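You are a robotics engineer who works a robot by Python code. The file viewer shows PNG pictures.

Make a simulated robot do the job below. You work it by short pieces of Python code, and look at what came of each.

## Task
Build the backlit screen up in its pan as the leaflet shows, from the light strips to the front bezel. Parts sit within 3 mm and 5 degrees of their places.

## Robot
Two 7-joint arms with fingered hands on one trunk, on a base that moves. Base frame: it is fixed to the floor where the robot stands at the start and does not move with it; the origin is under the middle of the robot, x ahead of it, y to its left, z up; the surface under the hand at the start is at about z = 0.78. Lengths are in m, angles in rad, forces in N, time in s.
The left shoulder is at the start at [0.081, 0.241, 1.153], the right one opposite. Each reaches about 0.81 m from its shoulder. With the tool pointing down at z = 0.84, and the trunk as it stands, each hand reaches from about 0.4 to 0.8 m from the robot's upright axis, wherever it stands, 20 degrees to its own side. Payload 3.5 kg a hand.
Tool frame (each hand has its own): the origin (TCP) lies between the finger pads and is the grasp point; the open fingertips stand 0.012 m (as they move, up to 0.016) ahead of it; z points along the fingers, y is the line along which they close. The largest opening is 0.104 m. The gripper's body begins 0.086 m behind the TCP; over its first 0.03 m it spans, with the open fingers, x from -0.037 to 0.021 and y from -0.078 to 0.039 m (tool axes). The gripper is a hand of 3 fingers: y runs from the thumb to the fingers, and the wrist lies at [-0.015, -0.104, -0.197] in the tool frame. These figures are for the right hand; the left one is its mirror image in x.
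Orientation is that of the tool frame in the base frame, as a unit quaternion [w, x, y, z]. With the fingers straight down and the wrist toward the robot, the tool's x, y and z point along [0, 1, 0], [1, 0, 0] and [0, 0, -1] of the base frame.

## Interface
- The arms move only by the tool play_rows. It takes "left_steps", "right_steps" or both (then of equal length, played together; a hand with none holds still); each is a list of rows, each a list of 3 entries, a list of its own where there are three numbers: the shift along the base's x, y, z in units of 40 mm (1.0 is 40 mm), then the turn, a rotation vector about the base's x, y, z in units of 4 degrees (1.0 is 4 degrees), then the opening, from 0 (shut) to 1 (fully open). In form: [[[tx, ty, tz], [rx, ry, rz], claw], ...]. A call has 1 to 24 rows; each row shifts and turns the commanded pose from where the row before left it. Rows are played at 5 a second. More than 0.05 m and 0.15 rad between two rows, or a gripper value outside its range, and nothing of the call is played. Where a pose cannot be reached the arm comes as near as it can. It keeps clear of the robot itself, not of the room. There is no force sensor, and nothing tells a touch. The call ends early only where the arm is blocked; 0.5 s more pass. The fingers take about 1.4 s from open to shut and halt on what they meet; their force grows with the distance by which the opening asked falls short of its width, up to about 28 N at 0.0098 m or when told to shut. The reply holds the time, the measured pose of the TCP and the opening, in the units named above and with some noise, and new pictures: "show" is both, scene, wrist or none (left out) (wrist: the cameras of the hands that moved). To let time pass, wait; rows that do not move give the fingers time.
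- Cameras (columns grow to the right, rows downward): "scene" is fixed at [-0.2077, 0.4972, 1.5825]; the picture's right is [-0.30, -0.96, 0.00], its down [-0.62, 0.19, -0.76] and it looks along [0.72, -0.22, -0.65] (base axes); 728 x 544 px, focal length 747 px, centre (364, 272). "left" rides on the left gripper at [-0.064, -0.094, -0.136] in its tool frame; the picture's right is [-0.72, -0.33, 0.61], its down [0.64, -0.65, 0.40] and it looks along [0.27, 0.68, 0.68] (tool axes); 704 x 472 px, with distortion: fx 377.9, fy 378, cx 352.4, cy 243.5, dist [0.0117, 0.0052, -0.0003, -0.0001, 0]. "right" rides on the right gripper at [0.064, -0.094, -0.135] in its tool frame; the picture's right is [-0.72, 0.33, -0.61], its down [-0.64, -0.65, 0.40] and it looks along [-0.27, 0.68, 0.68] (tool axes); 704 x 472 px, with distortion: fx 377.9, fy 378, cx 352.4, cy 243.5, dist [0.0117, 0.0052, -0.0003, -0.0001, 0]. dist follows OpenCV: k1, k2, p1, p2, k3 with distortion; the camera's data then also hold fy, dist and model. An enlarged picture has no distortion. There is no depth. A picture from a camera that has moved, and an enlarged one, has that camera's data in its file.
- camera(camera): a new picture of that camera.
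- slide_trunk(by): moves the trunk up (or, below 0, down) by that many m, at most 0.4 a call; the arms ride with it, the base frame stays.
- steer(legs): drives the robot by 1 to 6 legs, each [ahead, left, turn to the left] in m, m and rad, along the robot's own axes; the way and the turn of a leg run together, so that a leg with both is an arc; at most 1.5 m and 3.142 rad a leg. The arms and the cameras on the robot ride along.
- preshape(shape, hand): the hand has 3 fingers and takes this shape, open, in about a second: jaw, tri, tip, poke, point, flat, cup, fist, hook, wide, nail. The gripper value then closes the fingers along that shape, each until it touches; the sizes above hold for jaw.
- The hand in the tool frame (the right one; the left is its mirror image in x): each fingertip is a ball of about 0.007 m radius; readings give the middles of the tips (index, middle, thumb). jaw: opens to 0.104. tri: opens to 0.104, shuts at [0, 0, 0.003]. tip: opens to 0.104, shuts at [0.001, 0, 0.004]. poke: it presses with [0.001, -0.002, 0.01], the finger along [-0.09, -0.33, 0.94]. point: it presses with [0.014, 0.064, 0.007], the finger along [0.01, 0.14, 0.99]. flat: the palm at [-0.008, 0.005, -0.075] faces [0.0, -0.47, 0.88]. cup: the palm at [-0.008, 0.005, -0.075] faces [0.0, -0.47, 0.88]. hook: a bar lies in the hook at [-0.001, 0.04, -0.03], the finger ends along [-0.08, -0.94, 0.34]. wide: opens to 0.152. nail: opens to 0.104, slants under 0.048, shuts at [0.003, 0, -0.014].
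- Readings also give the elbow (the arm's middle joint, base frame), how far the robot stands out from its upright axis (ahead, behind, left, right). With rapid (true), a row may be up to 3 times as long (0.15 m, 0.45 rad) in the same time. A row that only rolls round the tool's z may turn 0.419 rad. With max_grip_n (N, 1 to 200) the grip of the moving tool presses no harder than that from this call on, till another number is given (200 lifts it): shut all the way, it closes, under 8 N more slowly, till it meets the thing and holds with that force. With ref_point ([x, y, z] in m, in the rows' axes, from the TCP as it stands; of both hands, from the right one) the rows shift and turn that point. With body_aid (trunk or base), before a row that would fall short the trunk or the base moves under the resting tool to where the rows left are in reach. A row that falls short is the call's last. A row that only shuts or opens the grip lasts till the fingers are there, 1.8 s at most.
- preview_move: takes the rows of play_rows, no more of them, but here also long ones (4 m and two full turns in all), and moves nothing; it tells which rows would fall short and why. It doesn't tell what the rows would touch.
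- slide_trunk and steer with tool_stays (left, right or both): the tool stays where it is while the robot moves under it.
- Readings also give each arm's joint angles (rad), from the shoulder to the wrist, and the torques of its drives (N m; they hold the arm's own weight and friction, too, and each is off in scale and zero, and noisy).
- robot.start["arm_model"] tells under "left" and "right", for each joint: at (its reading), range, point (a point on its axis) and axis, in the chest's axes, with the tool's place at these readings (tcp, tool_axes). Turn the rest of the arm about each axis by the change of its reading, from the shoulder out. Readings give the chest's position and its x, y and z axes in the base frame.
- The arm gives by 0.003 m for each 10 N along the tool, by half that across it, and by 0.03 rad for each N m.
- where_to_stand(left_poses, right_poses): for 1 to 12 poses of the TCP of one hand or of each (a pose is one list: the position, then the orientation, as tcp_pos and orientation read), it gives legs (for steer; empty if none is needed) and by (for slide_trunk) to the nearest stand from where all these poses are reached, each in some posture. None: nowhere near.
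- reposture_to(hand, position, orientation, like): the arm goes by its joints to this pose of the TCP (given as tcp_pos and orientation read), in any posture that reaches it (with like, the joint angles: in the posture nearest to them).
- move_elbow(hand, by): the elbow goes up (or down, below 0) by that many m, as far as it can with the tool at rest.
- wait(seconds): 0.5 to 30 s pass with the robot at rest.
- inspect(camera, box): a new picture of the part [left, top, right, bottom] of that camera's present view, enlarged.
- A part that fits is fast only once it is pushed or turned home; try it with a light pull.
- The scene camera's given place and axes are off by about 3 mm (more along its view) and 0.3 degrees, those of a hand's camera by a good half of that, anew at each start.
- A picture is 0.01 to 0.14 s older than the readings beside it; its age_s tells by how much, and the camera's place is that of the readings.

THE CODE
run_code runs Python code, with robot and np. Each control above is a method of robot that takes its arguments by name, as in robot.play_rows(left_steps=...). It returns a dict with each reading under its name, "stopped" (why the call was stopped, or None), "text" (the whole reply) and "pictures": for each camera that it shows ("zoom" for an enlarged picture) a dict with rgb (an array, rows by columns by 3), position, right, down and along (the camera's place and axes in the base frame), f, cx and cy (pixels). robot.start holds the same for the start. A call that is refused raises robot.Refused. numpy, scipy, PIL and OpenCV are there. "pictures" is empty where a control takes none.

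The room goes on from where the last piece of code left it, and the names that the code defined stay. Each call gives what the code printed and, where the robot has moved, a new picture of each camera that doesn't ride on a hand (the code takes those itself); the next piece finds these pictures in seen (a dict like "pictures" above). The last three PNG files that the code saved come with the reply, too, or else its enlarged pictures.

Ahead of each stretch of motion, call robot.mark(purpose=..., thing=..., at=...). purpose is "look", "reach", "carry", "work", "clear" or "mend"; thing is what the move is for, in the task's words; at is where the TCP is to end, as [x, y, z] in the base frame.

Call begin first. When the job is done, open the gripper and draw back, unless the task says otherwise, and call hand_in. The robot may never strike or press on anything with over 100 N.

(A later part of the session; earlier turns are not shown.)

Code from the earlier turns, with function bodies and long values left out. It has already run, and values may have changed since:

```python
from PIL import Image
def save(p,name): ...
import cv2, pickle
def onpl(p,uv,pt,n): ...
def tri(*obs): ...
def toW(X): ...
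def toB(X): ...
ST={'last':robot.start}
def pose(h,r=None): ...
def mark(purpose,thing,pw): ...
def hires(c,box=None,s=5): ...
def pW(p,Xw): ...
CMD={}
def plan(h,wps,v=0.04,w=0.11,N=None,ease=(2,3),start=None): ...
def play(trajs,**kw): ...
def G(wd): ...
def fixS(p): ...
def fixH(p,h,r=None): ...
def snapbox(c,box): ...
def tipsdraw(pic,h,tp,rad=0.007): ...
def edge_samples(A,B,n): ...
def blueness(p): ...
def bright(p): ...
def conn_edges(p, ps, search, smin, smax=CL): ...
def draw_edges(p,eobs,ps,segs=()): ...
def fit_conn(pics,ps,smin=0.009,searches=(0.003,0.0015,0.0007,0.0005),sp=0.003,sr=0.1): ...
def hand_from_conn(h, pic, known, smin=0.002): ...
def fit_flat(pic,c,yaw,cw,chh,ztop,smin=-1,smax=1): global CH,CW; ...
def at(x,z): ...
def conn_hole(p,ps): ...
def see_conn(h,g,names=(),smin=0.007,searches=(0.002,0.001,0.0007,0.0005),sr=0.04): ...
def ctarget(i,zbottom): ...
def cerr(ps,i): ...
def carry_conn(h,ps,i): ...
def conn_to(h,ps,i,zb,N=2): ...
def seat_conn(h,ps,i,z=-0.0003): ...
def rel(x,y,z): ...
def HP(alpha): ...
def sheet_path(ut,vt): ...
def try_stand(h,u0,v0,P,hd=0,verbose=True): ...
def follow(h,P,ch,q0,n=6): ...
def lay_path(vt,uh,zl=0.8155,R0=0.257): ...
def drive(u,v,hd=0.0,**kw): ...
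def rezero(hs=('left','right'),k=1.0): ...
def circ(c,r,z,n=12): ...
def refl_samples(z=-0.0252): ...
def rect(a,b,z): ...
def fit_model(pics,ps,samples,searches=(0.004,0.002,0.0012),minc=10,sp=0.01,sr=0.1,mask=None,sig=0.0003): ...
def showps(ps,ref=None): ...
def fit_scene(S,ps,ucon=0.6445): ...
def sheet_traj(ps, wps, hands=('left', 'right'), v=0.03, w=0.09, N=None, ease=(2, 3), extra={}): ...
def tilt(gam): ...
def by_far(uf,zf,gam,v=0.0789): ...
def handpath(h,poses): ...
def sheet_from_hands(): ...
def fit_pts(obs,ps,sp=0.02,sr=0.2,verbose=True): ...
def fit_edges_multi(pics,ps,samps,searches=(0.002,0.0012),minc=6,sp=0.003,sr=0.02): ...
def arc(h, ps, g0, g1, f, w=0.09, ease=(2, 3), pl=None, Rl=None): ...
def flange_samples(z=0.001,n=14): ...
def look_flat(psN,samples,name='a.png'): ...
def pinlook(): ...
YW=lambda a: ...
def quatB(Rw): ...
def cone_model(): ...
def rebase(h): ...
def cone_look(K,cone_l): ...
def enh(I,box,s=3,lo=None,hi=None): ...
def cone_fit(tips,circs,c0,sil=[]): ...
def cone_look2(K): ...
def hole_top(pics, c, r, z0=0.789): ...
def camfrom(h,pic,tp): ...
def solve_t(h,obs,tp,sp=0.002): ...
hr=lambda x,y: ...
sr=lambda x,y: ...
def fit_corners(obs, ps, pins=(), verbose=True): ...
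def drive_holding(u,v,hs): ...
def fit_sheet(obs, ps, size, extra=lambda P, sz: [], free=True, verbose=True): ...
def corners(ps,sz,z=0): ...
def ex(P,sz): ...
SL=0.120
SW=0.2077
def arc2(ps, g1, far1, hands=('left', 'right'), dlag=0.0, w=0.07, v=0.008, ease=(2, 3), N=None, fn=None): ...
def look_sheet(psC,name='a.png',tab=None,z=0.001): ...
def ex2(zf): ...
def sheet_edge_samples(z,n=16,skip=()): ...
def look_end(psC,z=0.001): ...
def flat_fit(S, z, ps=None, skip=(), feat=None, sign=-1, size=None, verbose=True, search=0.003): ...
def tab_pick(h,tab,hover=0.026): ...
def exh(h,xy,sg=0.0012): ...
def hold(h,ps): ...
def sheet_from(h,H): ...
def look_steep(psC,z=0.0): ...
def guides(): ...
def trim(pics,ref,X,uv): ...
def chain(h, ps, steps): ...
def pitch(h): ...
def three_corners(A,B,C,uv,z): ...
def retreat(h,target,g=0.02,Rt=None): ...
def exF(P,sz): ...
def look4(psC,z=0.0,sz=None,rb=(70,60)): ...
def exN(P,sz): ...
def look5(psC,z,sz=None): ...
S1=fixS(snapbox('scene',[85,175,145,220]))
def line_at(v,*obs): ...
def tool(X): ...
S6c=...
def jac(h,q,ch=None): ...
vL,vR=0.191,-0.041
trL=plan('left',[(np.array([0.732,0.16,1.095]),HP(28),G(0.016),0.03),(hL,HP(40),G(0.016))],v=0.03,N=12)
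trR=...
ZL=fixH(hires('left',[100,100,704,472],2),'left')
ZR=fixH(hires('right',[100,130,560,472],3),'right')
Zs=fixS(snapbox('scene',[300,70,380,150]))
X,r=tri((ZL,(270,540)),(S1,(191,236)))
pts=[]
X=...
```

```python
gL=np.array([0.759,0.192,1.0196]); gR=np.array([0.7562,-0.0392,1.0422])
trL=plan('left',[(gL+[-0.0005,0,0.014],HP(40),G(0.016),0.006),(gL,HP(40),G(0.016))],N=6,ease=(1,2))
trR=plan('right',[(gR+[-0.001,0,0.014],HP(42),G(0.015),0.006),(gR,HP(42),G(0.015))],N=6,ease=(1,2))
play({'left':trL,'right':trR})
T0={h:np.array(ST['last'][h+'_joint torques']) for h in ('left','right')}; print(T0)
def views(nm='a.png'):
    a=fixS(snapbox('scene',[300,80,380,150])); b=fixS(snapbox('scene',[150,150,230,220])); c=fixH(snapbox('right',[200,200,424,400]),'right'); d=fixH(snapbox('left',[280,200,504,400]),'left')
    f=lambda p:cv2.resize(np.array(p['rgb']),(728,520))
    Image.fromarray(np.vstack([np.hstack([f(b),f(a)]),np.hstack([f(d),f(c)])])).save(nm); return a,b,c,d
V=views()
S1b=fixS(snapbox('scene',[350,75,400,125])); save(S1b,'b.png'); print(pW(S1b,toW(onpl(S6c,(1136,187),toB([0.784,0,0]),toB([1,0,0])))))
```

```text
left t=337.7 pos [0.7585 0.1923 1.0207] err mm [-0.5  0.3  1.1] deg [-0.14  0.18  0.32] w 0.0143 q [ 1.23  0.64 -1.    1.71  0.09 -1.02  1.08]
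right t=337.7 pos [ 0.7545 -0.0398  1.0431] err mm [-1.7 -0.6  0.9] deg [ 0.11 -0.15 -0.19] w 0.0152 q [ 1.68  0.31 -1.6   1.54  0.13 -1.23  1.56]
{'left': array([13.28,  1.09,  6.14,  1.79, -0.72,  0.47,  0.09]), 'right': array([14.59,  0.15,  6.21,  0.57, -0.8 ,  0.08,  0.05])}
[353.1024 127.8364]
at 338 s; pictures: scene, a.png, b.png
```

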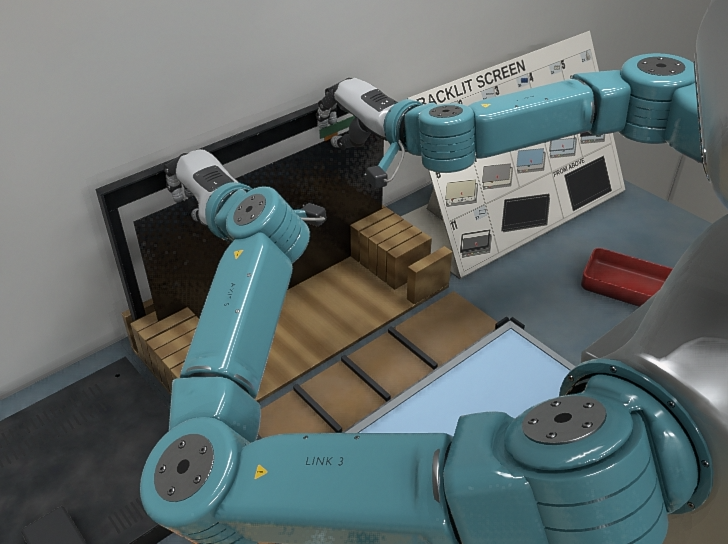

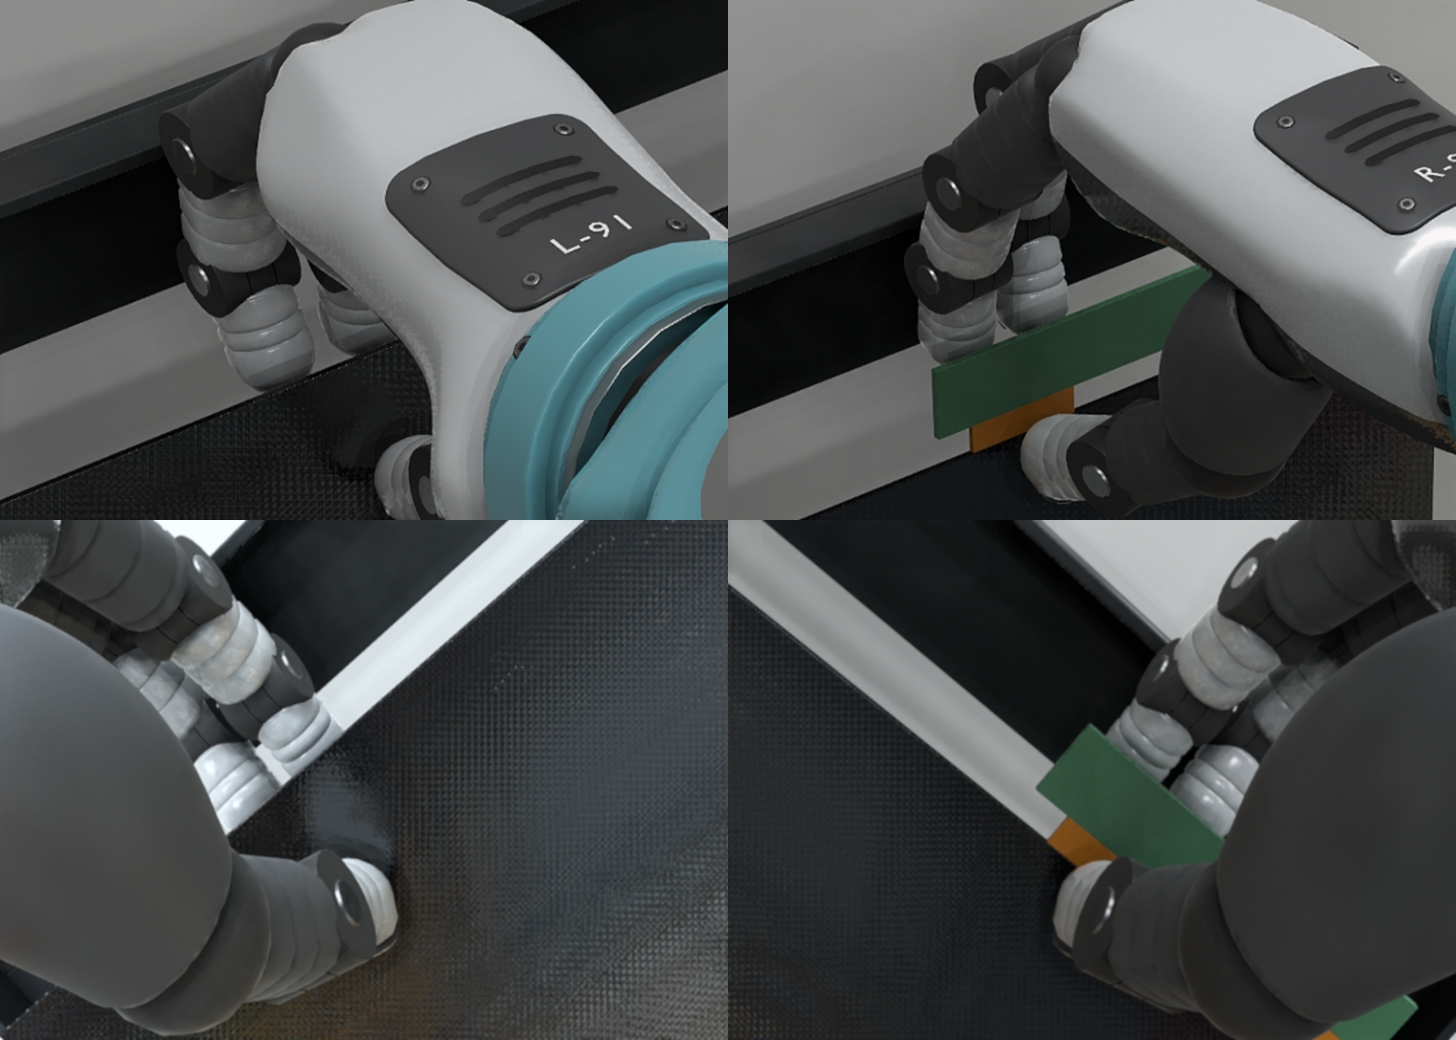

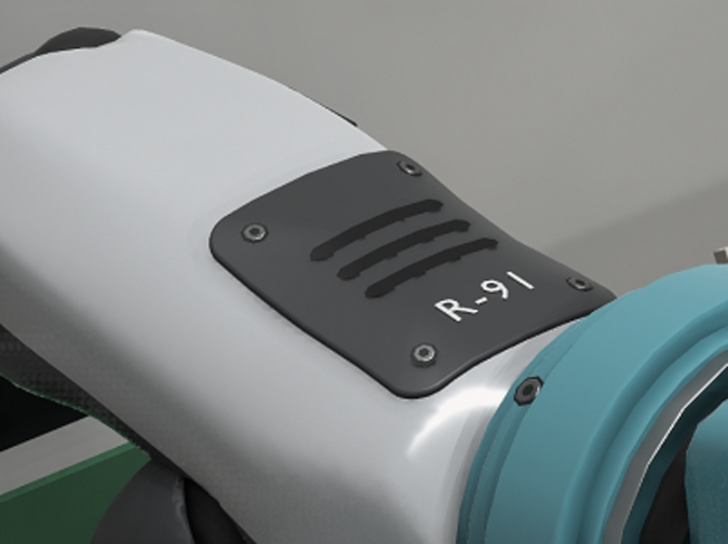

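```python
play({'left':[(CMD['left'][0],CMD['left'][1],0.0)],'right':[(CMD['right'][0]+[0.002,0,0],CMD['right'][1],0.0)]},max_grip_n=200)
def load(h,T0):
    q=ST['last'][h+'_joint angles']; J=jac(h,q); dt=np.array(ST['last'][h+'_joint torques'])-T0[h]
    return np.round(np.linalg.lstsq(J[:3].T,dt,rcond=None)[0],1)
print(ST['last']['left_fingertips'],ST['last']['right_fingertips'],load('left',T0),load('right',T0))
V=views('a.png')
P0={h:CMD[h][0].copy() for h in ('left','right')}
mark('carry','LCD panel',[0.206,-0.028,0.824])
play({h:plan(h,[(P0[h]+[0,0,0.030],CMD[h][1],0.0)],N=4,ease=(1,1)) for h in ('left','right')})
print(ST['last']['left_fingertips'],ST['last']['right_fingertips'],load('left',T0),load('right',T0))
V=views('b.png')
```

```text
left t=338.3 pos [0.7583 0.192  1.0206] err mm [-0.7  0.   1. ] deg [-0.14  0.18  0.32] w 0.0009 q [ 1.23  0.64 -1.    1.71  0.09 -1.02  1.08]
right t=338.3 pos [ 0.7578 -0.0389  1.0423] err mm [-0.4  0.3  0.1] deg [ 0.11 -0.15 -0.19] w 0.0033 q [ 1.68  0.3  -1.6   1.53  0.13 -1.23  1.55]
[[-0.0061, 0.0073, 0.0049], [0.0112, 0.0078, 0.0033], [-0.0012, -0.0106, 0.0048]] [[0.0058, 0.0082, 0.0052], [-0.011, 0.009, 0.0041], [-0.0002, -0.0109, 0.0029]] [-3.3  1.3  1.1] [ 1.8  1.5 -0.5]
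left t=339.5 pos [0.7574 0.1911 1.0503] err mm [-1.6 -0.9  0.7] deg [-0.1   0.77  0.3 ] w 0.0 q [ 1.29  0.64 -0.98  1.72  0.17 -1.08  1.02]
right t=339.5 pos [ 0.7576 -0.04    1.0719] err mm [-0.6 -0.8 -0.3] deg [ 0.22  0.53 -0.12] w 0.0007 q [ 1.73  0.31 -1.55  1.53  0.2  -1.24  1.49]
[[-0.0065, 0.0057, 0.0036], [0.0097, 0.0057, 0.0035], [0.0002, -0.0068, 0.0025]] [[0.0046, 0.0065, 0.0044], [-0.0114, 0.0064, 0.0035], [0.0, -0.0066, 0.0007]] [-1.   1.4  2.9] [5.5 0.4 3.4]
at 339 s; pictures: scene, a.png, b.png
```

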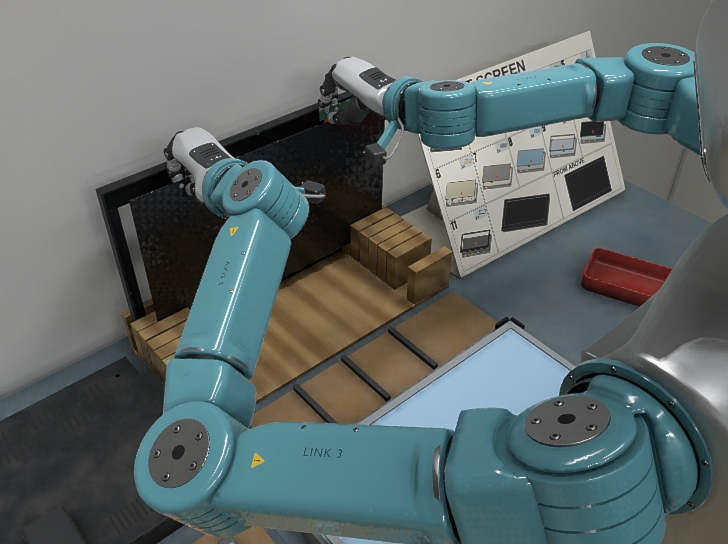

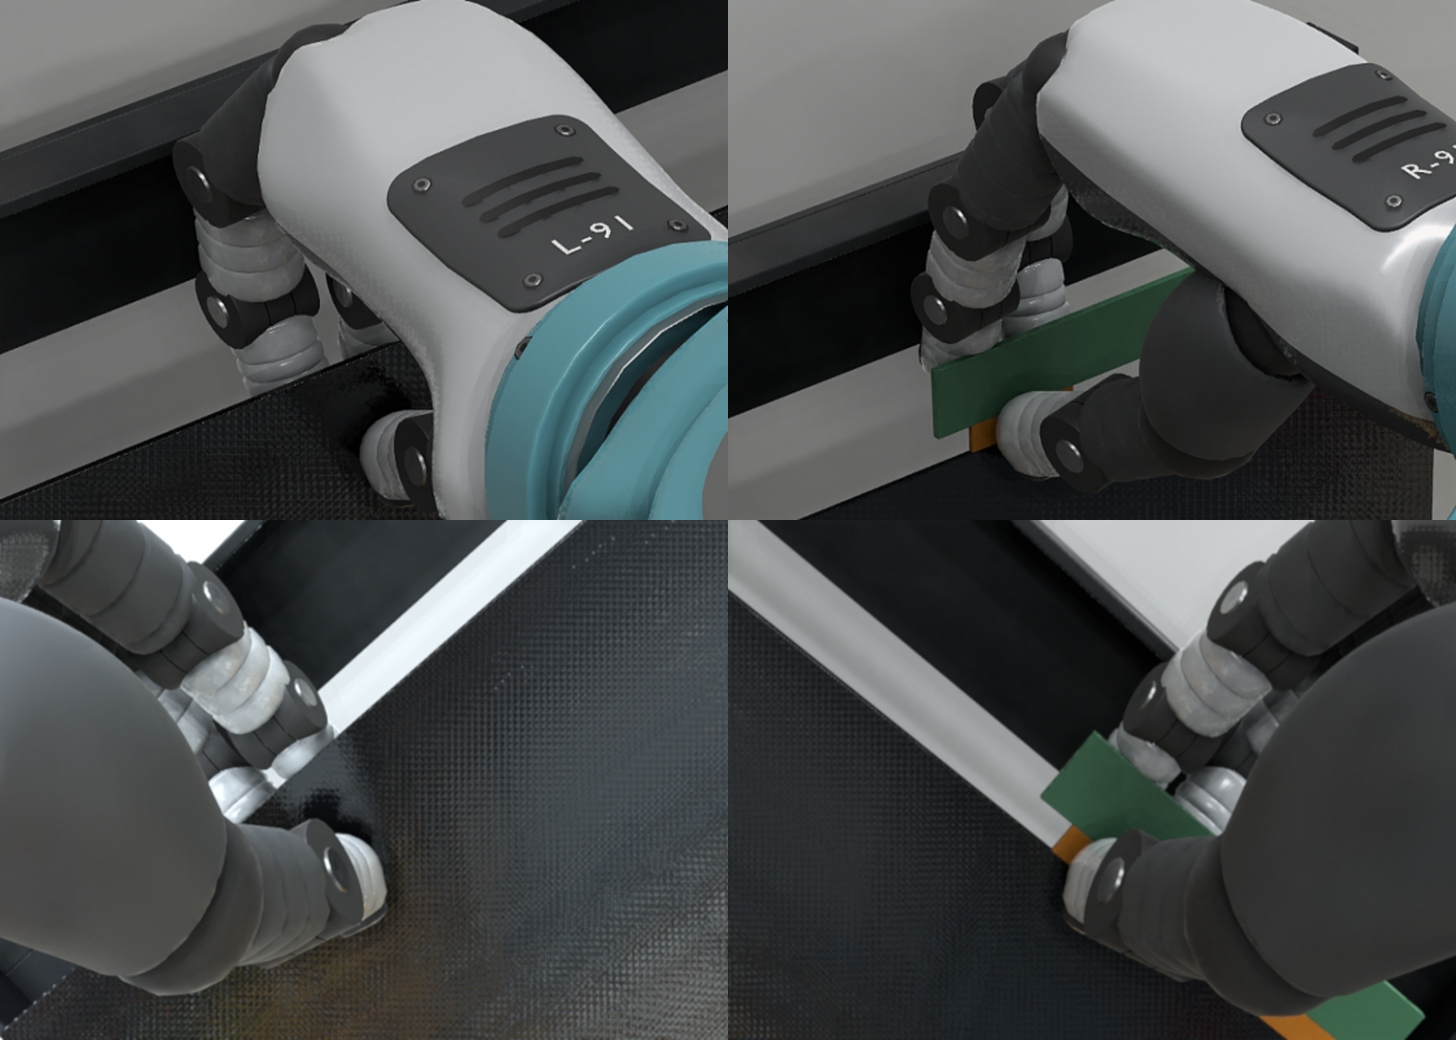

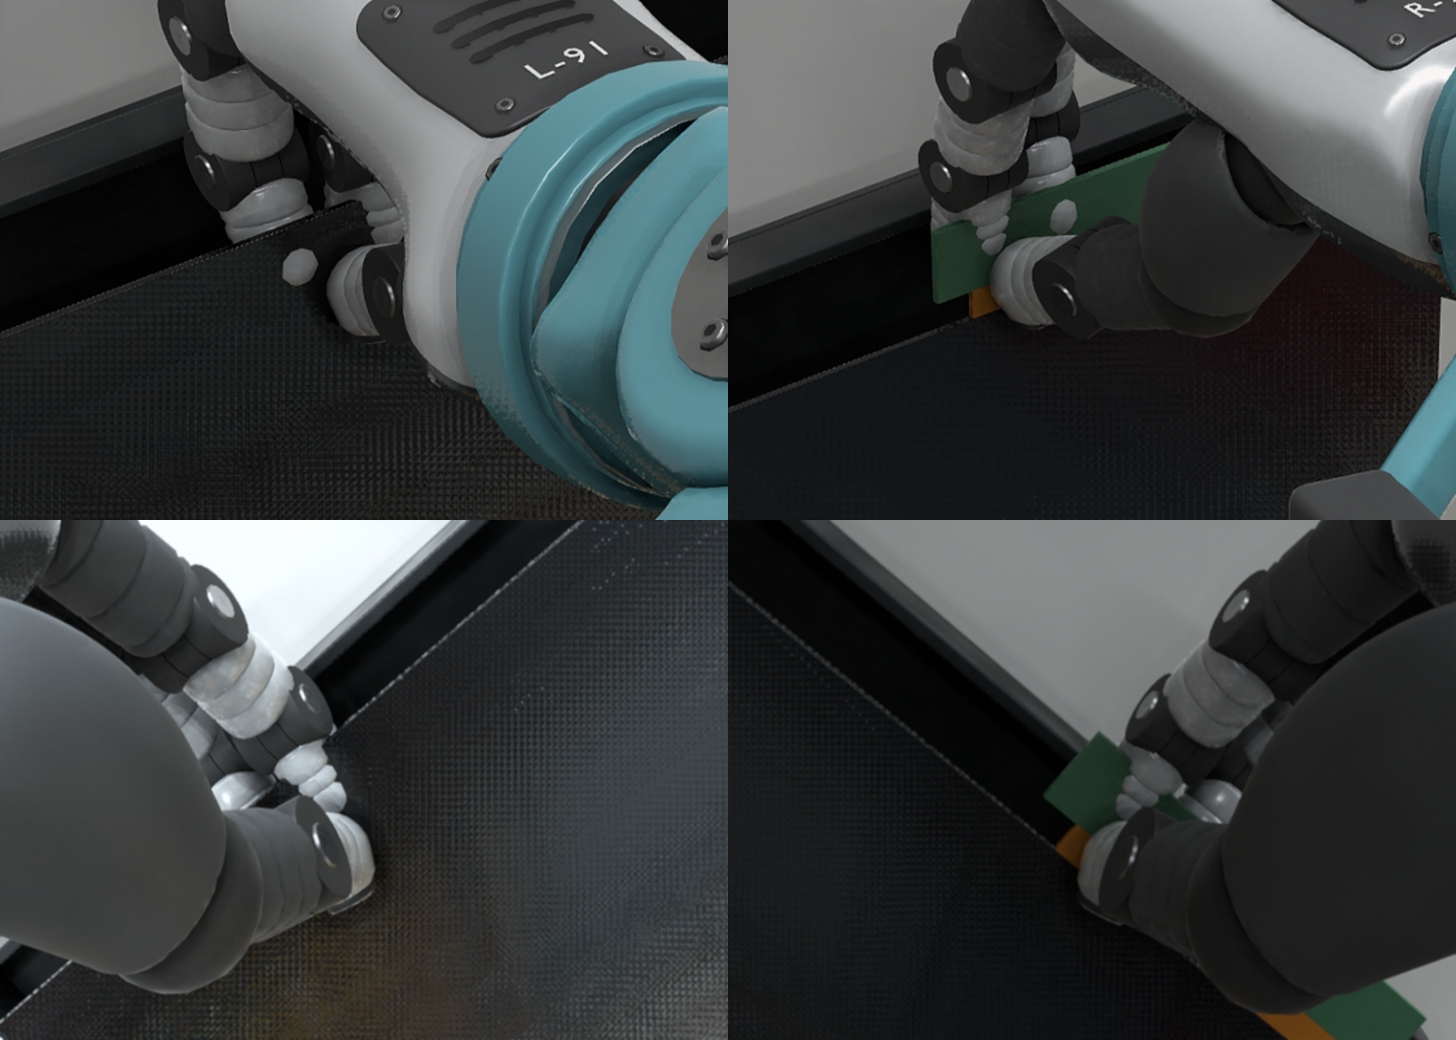

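```python
def wp(h,dz,al):
    a0={'left':40,'right':42}[h]; du=0.0035*(np.sin(np.radians(a0))-np.sin(np.radians(al))); dzz=-0.0035*(np.cos(np.radians(a0))-np.cos(np.radians(al)))
    return (P0[h]+[du+0.0005,0,dz+dzz],HP(al),0.0)
prof=[(0.035,39,39),(0.041,36,34),(0.046,31,28),(0.050,25,22),(0.053,19,16),(0.056,13,10),(0.059,7,5),(0.064,4,4),(0.074,4,4),(0.084,4,4),(0.090,4,4),(0.092,4,4)]
T={'left':[wp('left',d,a) for d,a,b in prof],'right':[wp('right',d,b) for d,a,b in prof]}
play(T)
print(ST['last']['left_fingertips'],ST['last']['right_fingertips'])
S6c=fixS(hires('scene',[90,40,470,400],4)); psP0=(np.array([0.7605,0.0659,1.0277+0.092-SL]),tilt(0))
Image.fromarray(enh(draw_edges(S6c,[],psP0,rect(SL,SW,0)),(0,0,1520,1440),1,0,200)).save('a.png')
ZR=fixH(hires('right',[0,0,704,472],2),'right'); ZL=fixH(hires('left',[0,0,704,472],2),'left')
Image.fromarray(enh(draw_edges(ZR,[],psP0,rect(SL,SW,0)),(0,0,1408,944),1,0,200)).save('b.png'); Image.fromarray(enh(draw_edges(ZL,[],psP0,rect(SL,SW,0)),(0,0,1408,944),1,0,200)).save('c.png')
```

```text
left t=342.3 pos [0.7617 0.1906 1.1143] err mm [ 0.2 -1.4  1.9] deg [-0.21 -0.26  0.13] w 0.0 q [ 1.74  0.35 -0.96  1.02  0.84 -1.46  0.5 ]
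right t=342.3 pos [ 0.7602 -0.0386  1.1352] err mm [-0.6  0.6  0.1] deg [ 0.08 -0.07  0.04] w 0.0 q [ 1.97 -0.06 -1.31  0.6   1.07 -1.33  0.66]
[[-0.0068, 0.003, 0.0029], [0.0098, 0.0047, 0.003], [-0.001, -0.0054, 0.0019]] [[0.005, 0.0027, 0.0028], [-0.0111, 0.0043, 0.0018], [0.0, -0.0066, 0.0007]]
at 342 s; pictures: scene, a.png, b.png, c.png
```

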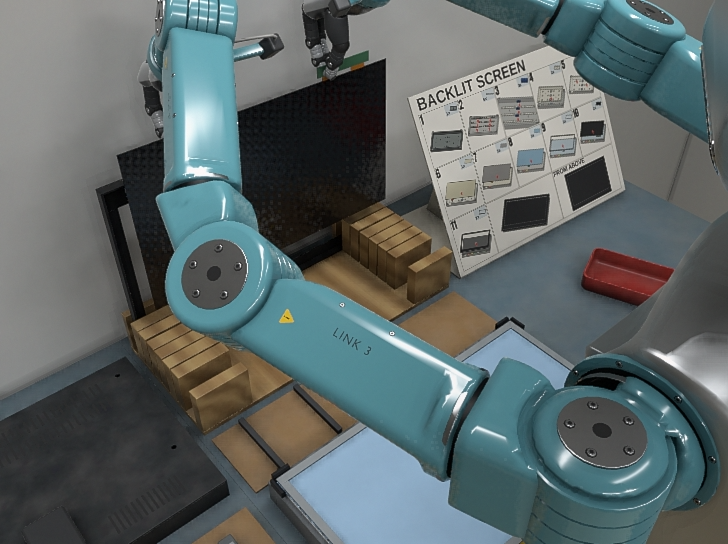

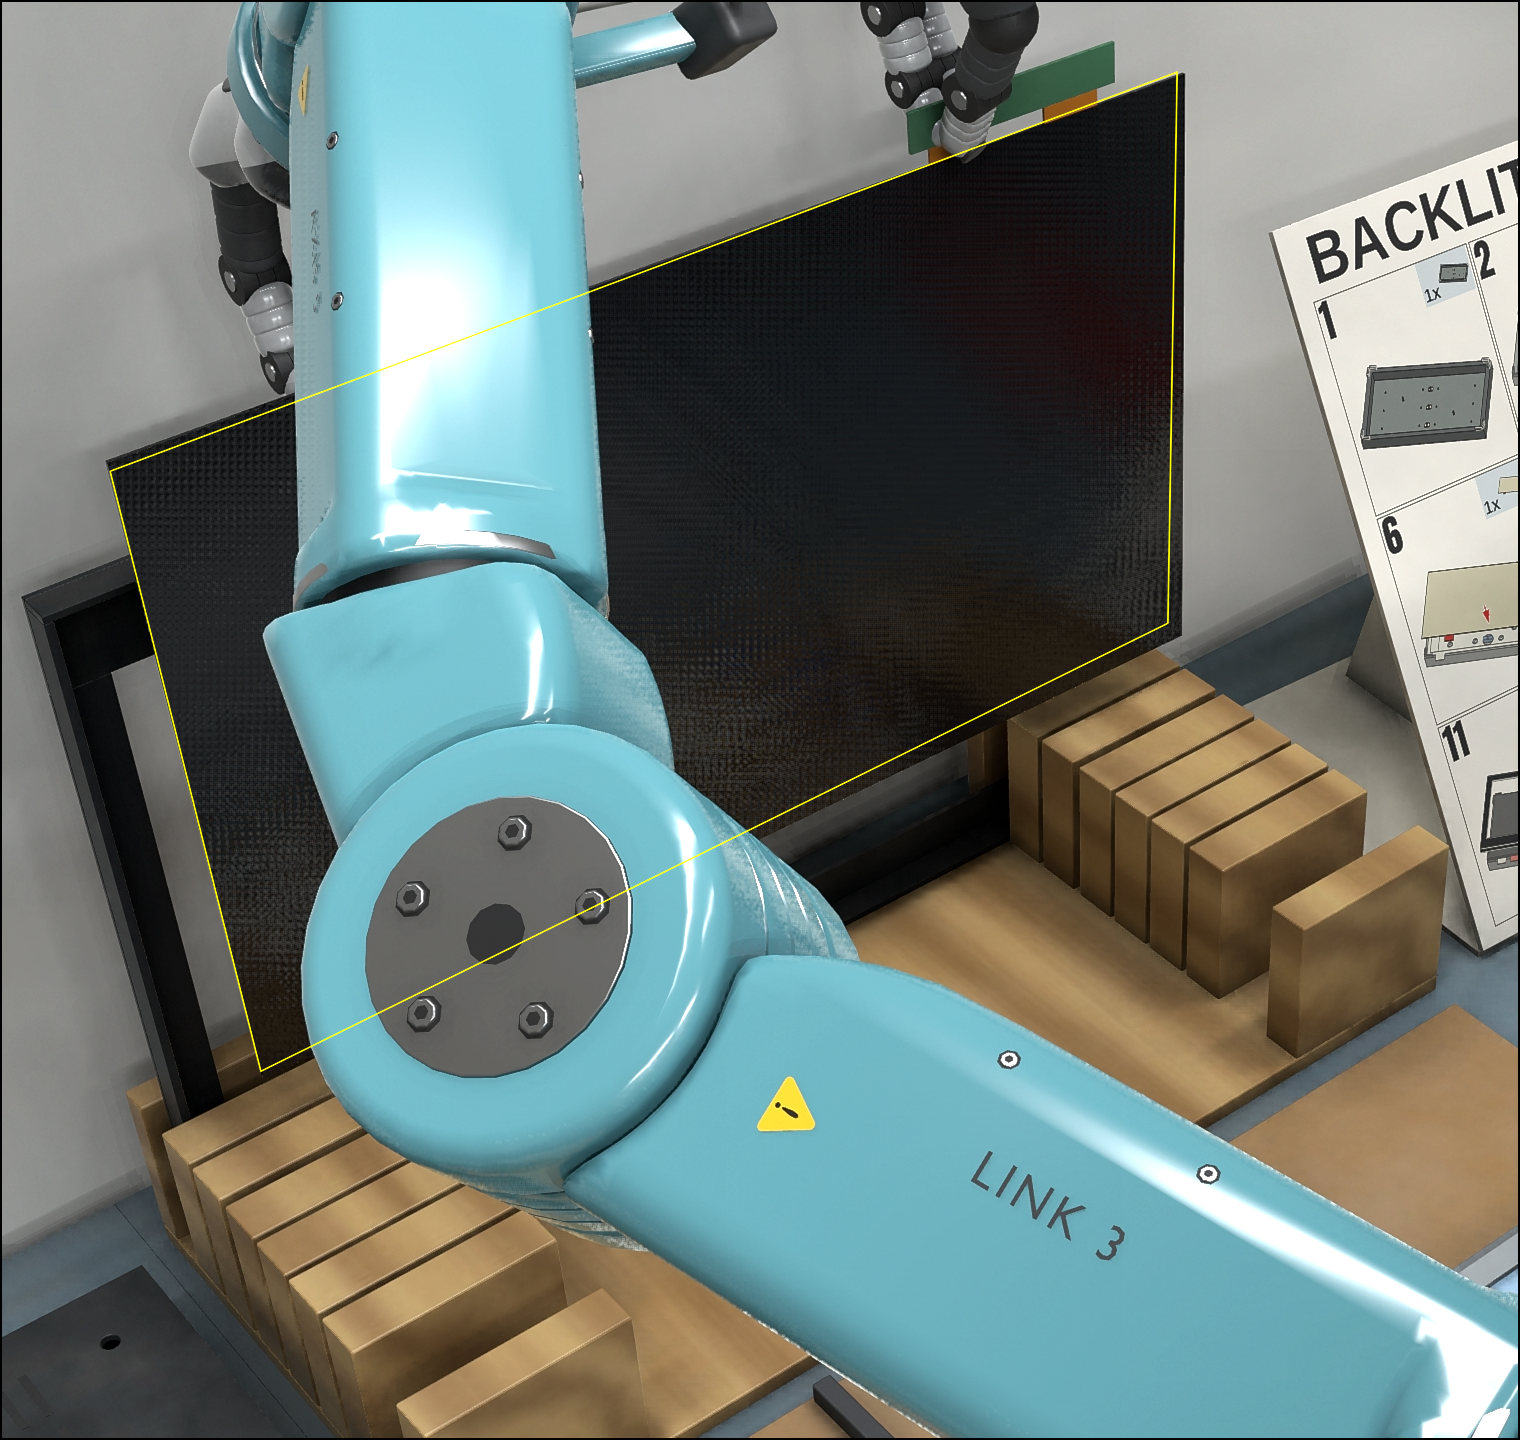

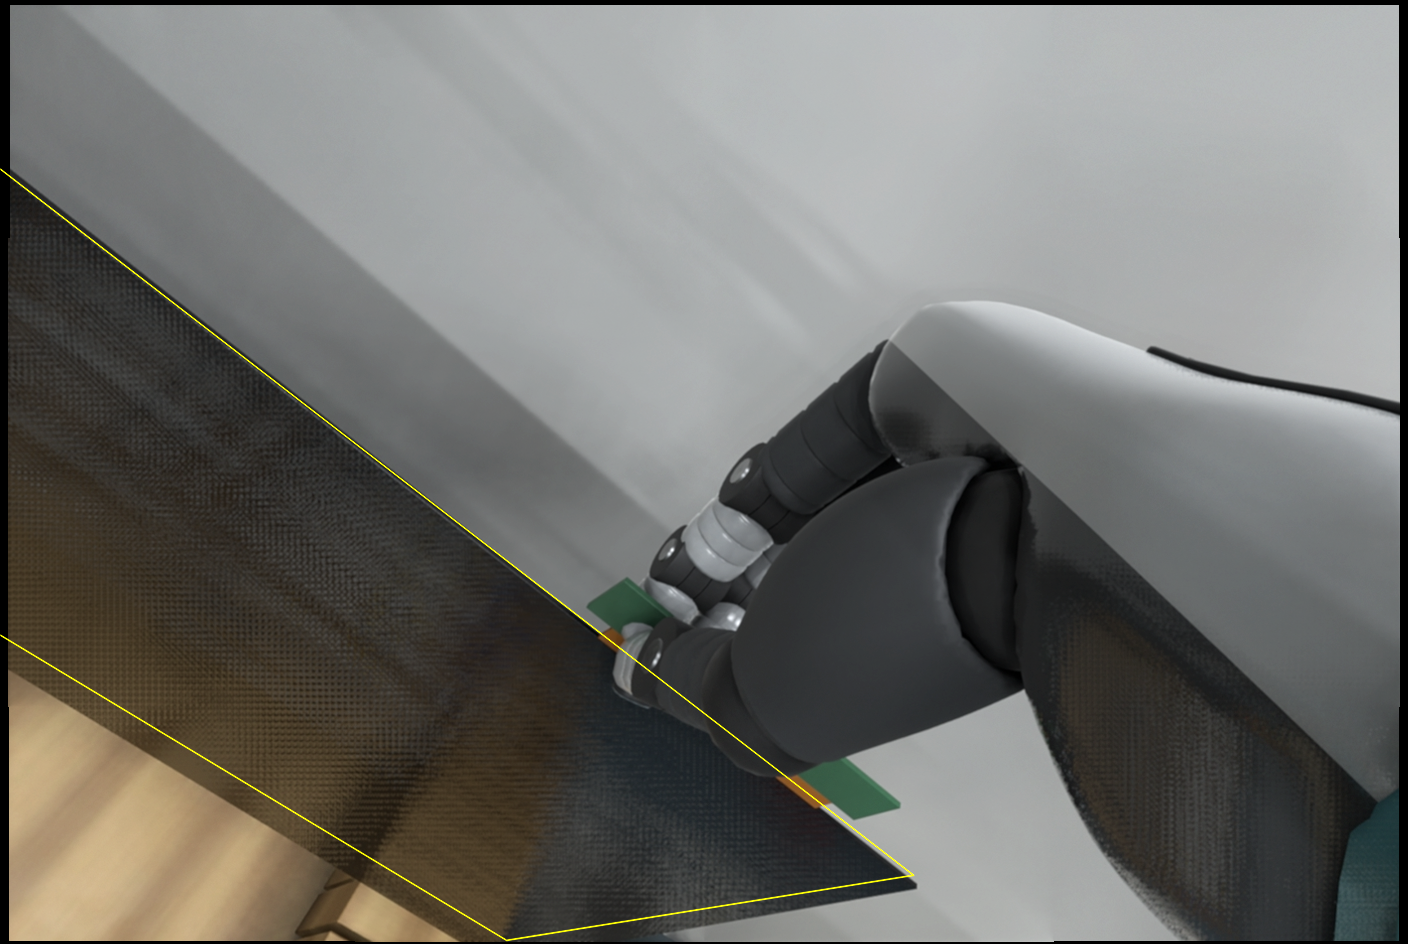

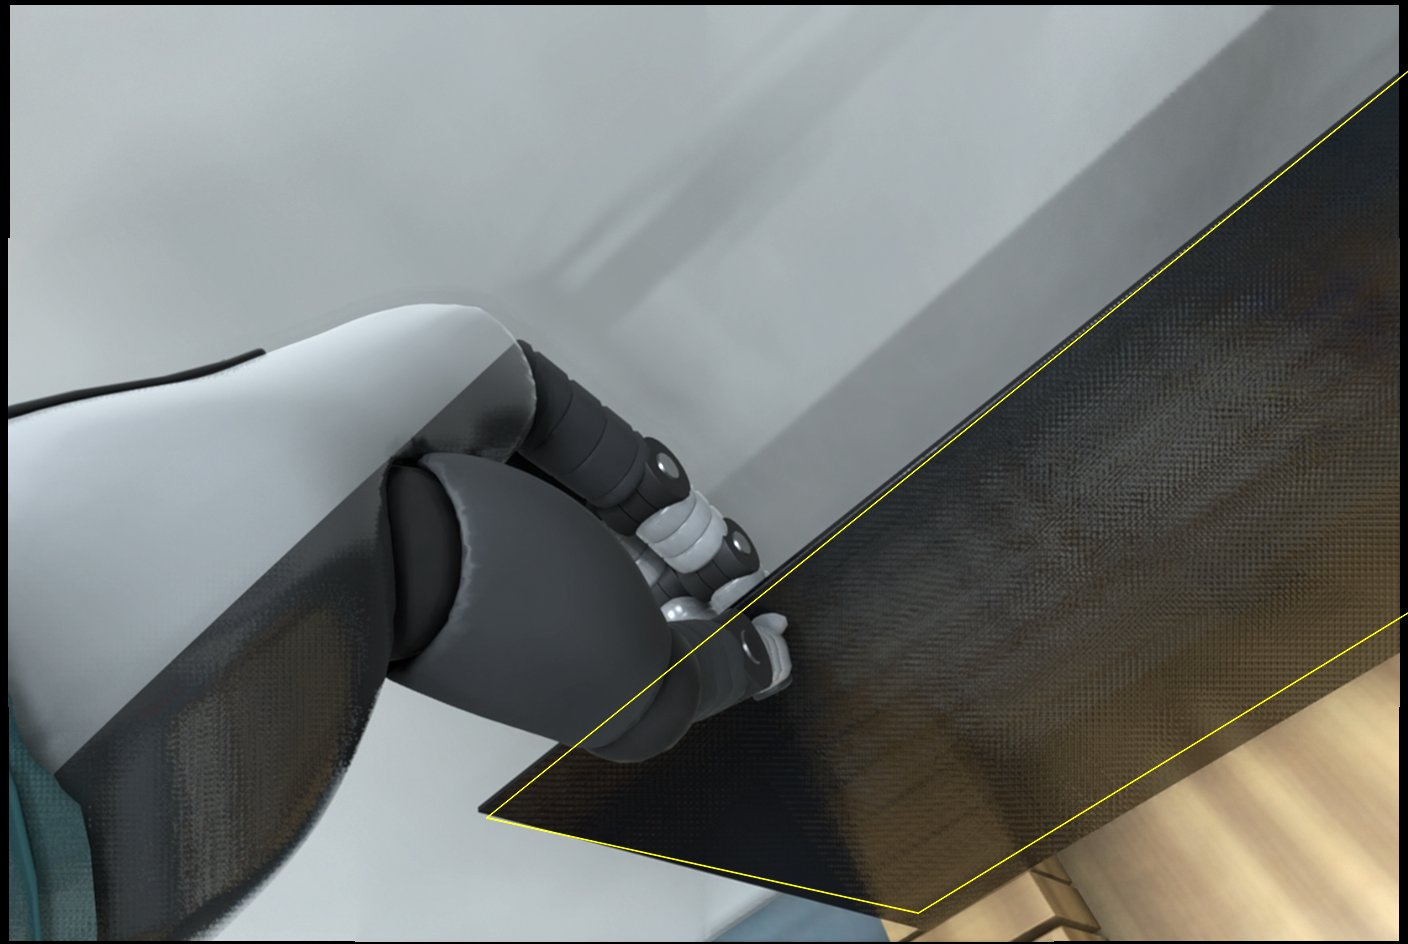

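```python
HANDS=('left','right'); th=0.0008
obs=[(S6c,(-1,1,th),(106,461)),(S6c,(-1,-1,-th),(1185,74)),(S6c,(1,-1,-th),(1182,635)),(ZR,(-1,-1,-th),(917,888)),(ZL,(-1,1,-th),(478,812))]
def exP(P,sz):
    t,R=P; return [((R.T@(pose(h)[0]-t))[2]-0.0005)/0.0015 for h in HANDS]+[((t+R@np.array([-sz[0],0,0]))[2]-(t+R@np.array([sz[0],0,0]))[2]-0.24)/0.002]
psP,szP=fit_sheet(obs,psP0,(SL,SW),extra=exP); corners(psP,szP)
HS={h:hold(h,psP) for h in HANDS}
for h in HANDS: print(h,'TCP in sheet',psP[1].T@(pose(h)[0]-psP[0]))
drive_holding(-0.30,0.05,HANDS)
ps=sheet_from_hands(); corners(ps,(SL,SW))
print(ST['last']['left_fingertips'],ST['last']['right_fingertips'])
S=fixS(hires('scene',[230,130,728,544],3)); Image.fromarray(enh(draw_edges(S,[],ps,rect(SL,SW,0)),(0,0,1494,1242),1,0,220)).save('a.png')
ZR=fixH(hires('right',[0,0,704,472],2),'right'); ZL=fixH(hires('left',[0,0,704,472],2),'left')
Image.fromarray(enh(draw_edges(ZR,[],ps,rect(SL,SW,0)),(0,0,1408,944),1,0,200)).save('b.png'); Image.fromarray(enh(draw_edges(ZL,[],ps,rect(SL,SW,0)),(0,0,1408,944),1,0,200)).save('c.png')
```

```text
res sigma [-0.5 -0.9  0.4 -0.7  0.1 -0.2 -1.1 -0.1  0.8  0.5  0.1 -0.1  0.5] size [0.1206 0.2085]
   farL [0.7556 0.2749 0.8811]
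   farR [ 0.7524 -0.142   0.8783]
   nearL [0.7619 0.2732 1.1222]
   nearR [ 0.7587 -0.1437  1.1193]
   tilt YXZ [91.51  0.43  0.4 ]
left TCP in sheet [-0.1133  0.1258  0.0006]
right TCP in sheet [-0.1357 -0.1032  0.0003]
base [-0.3009  0.0491 -0.0115] t 344.8
left [0.4148 0.2374 1.1133] meas-cmd mm [2.8 4.4 0.9] [-0.2  -0.26  0.29]
right [0.4105 0.0075 1.1344] meas-cmd mm [ 1.5  5.7 -0.7] [ 0.1  -0.07  0.04]
common shift mm [2.3 5.5 0. ]
   farL [0.4088 0.3195 0.8817]
   farR [ 0.4015 -0.0958  0.8789]
   nearL [0.4151 0.3178 1.1216]
   nearR [ 0.4077 -0.0975  1.1188]
   tilt YXZ [91.51  1.    0.42]
[[-0.0068, 0.003, 0.0029], [0.0098, 0.0047, 0.003], [-0.001, -0.0054, 0.0019]] [[0.0059, 0.0033, 0.0028], [-0.0123, 0.0033, 0.0021], [0.0, -0.0066, 0.0007]]
at 345 s; pictures: scene, a.png, b.png, c.png
```

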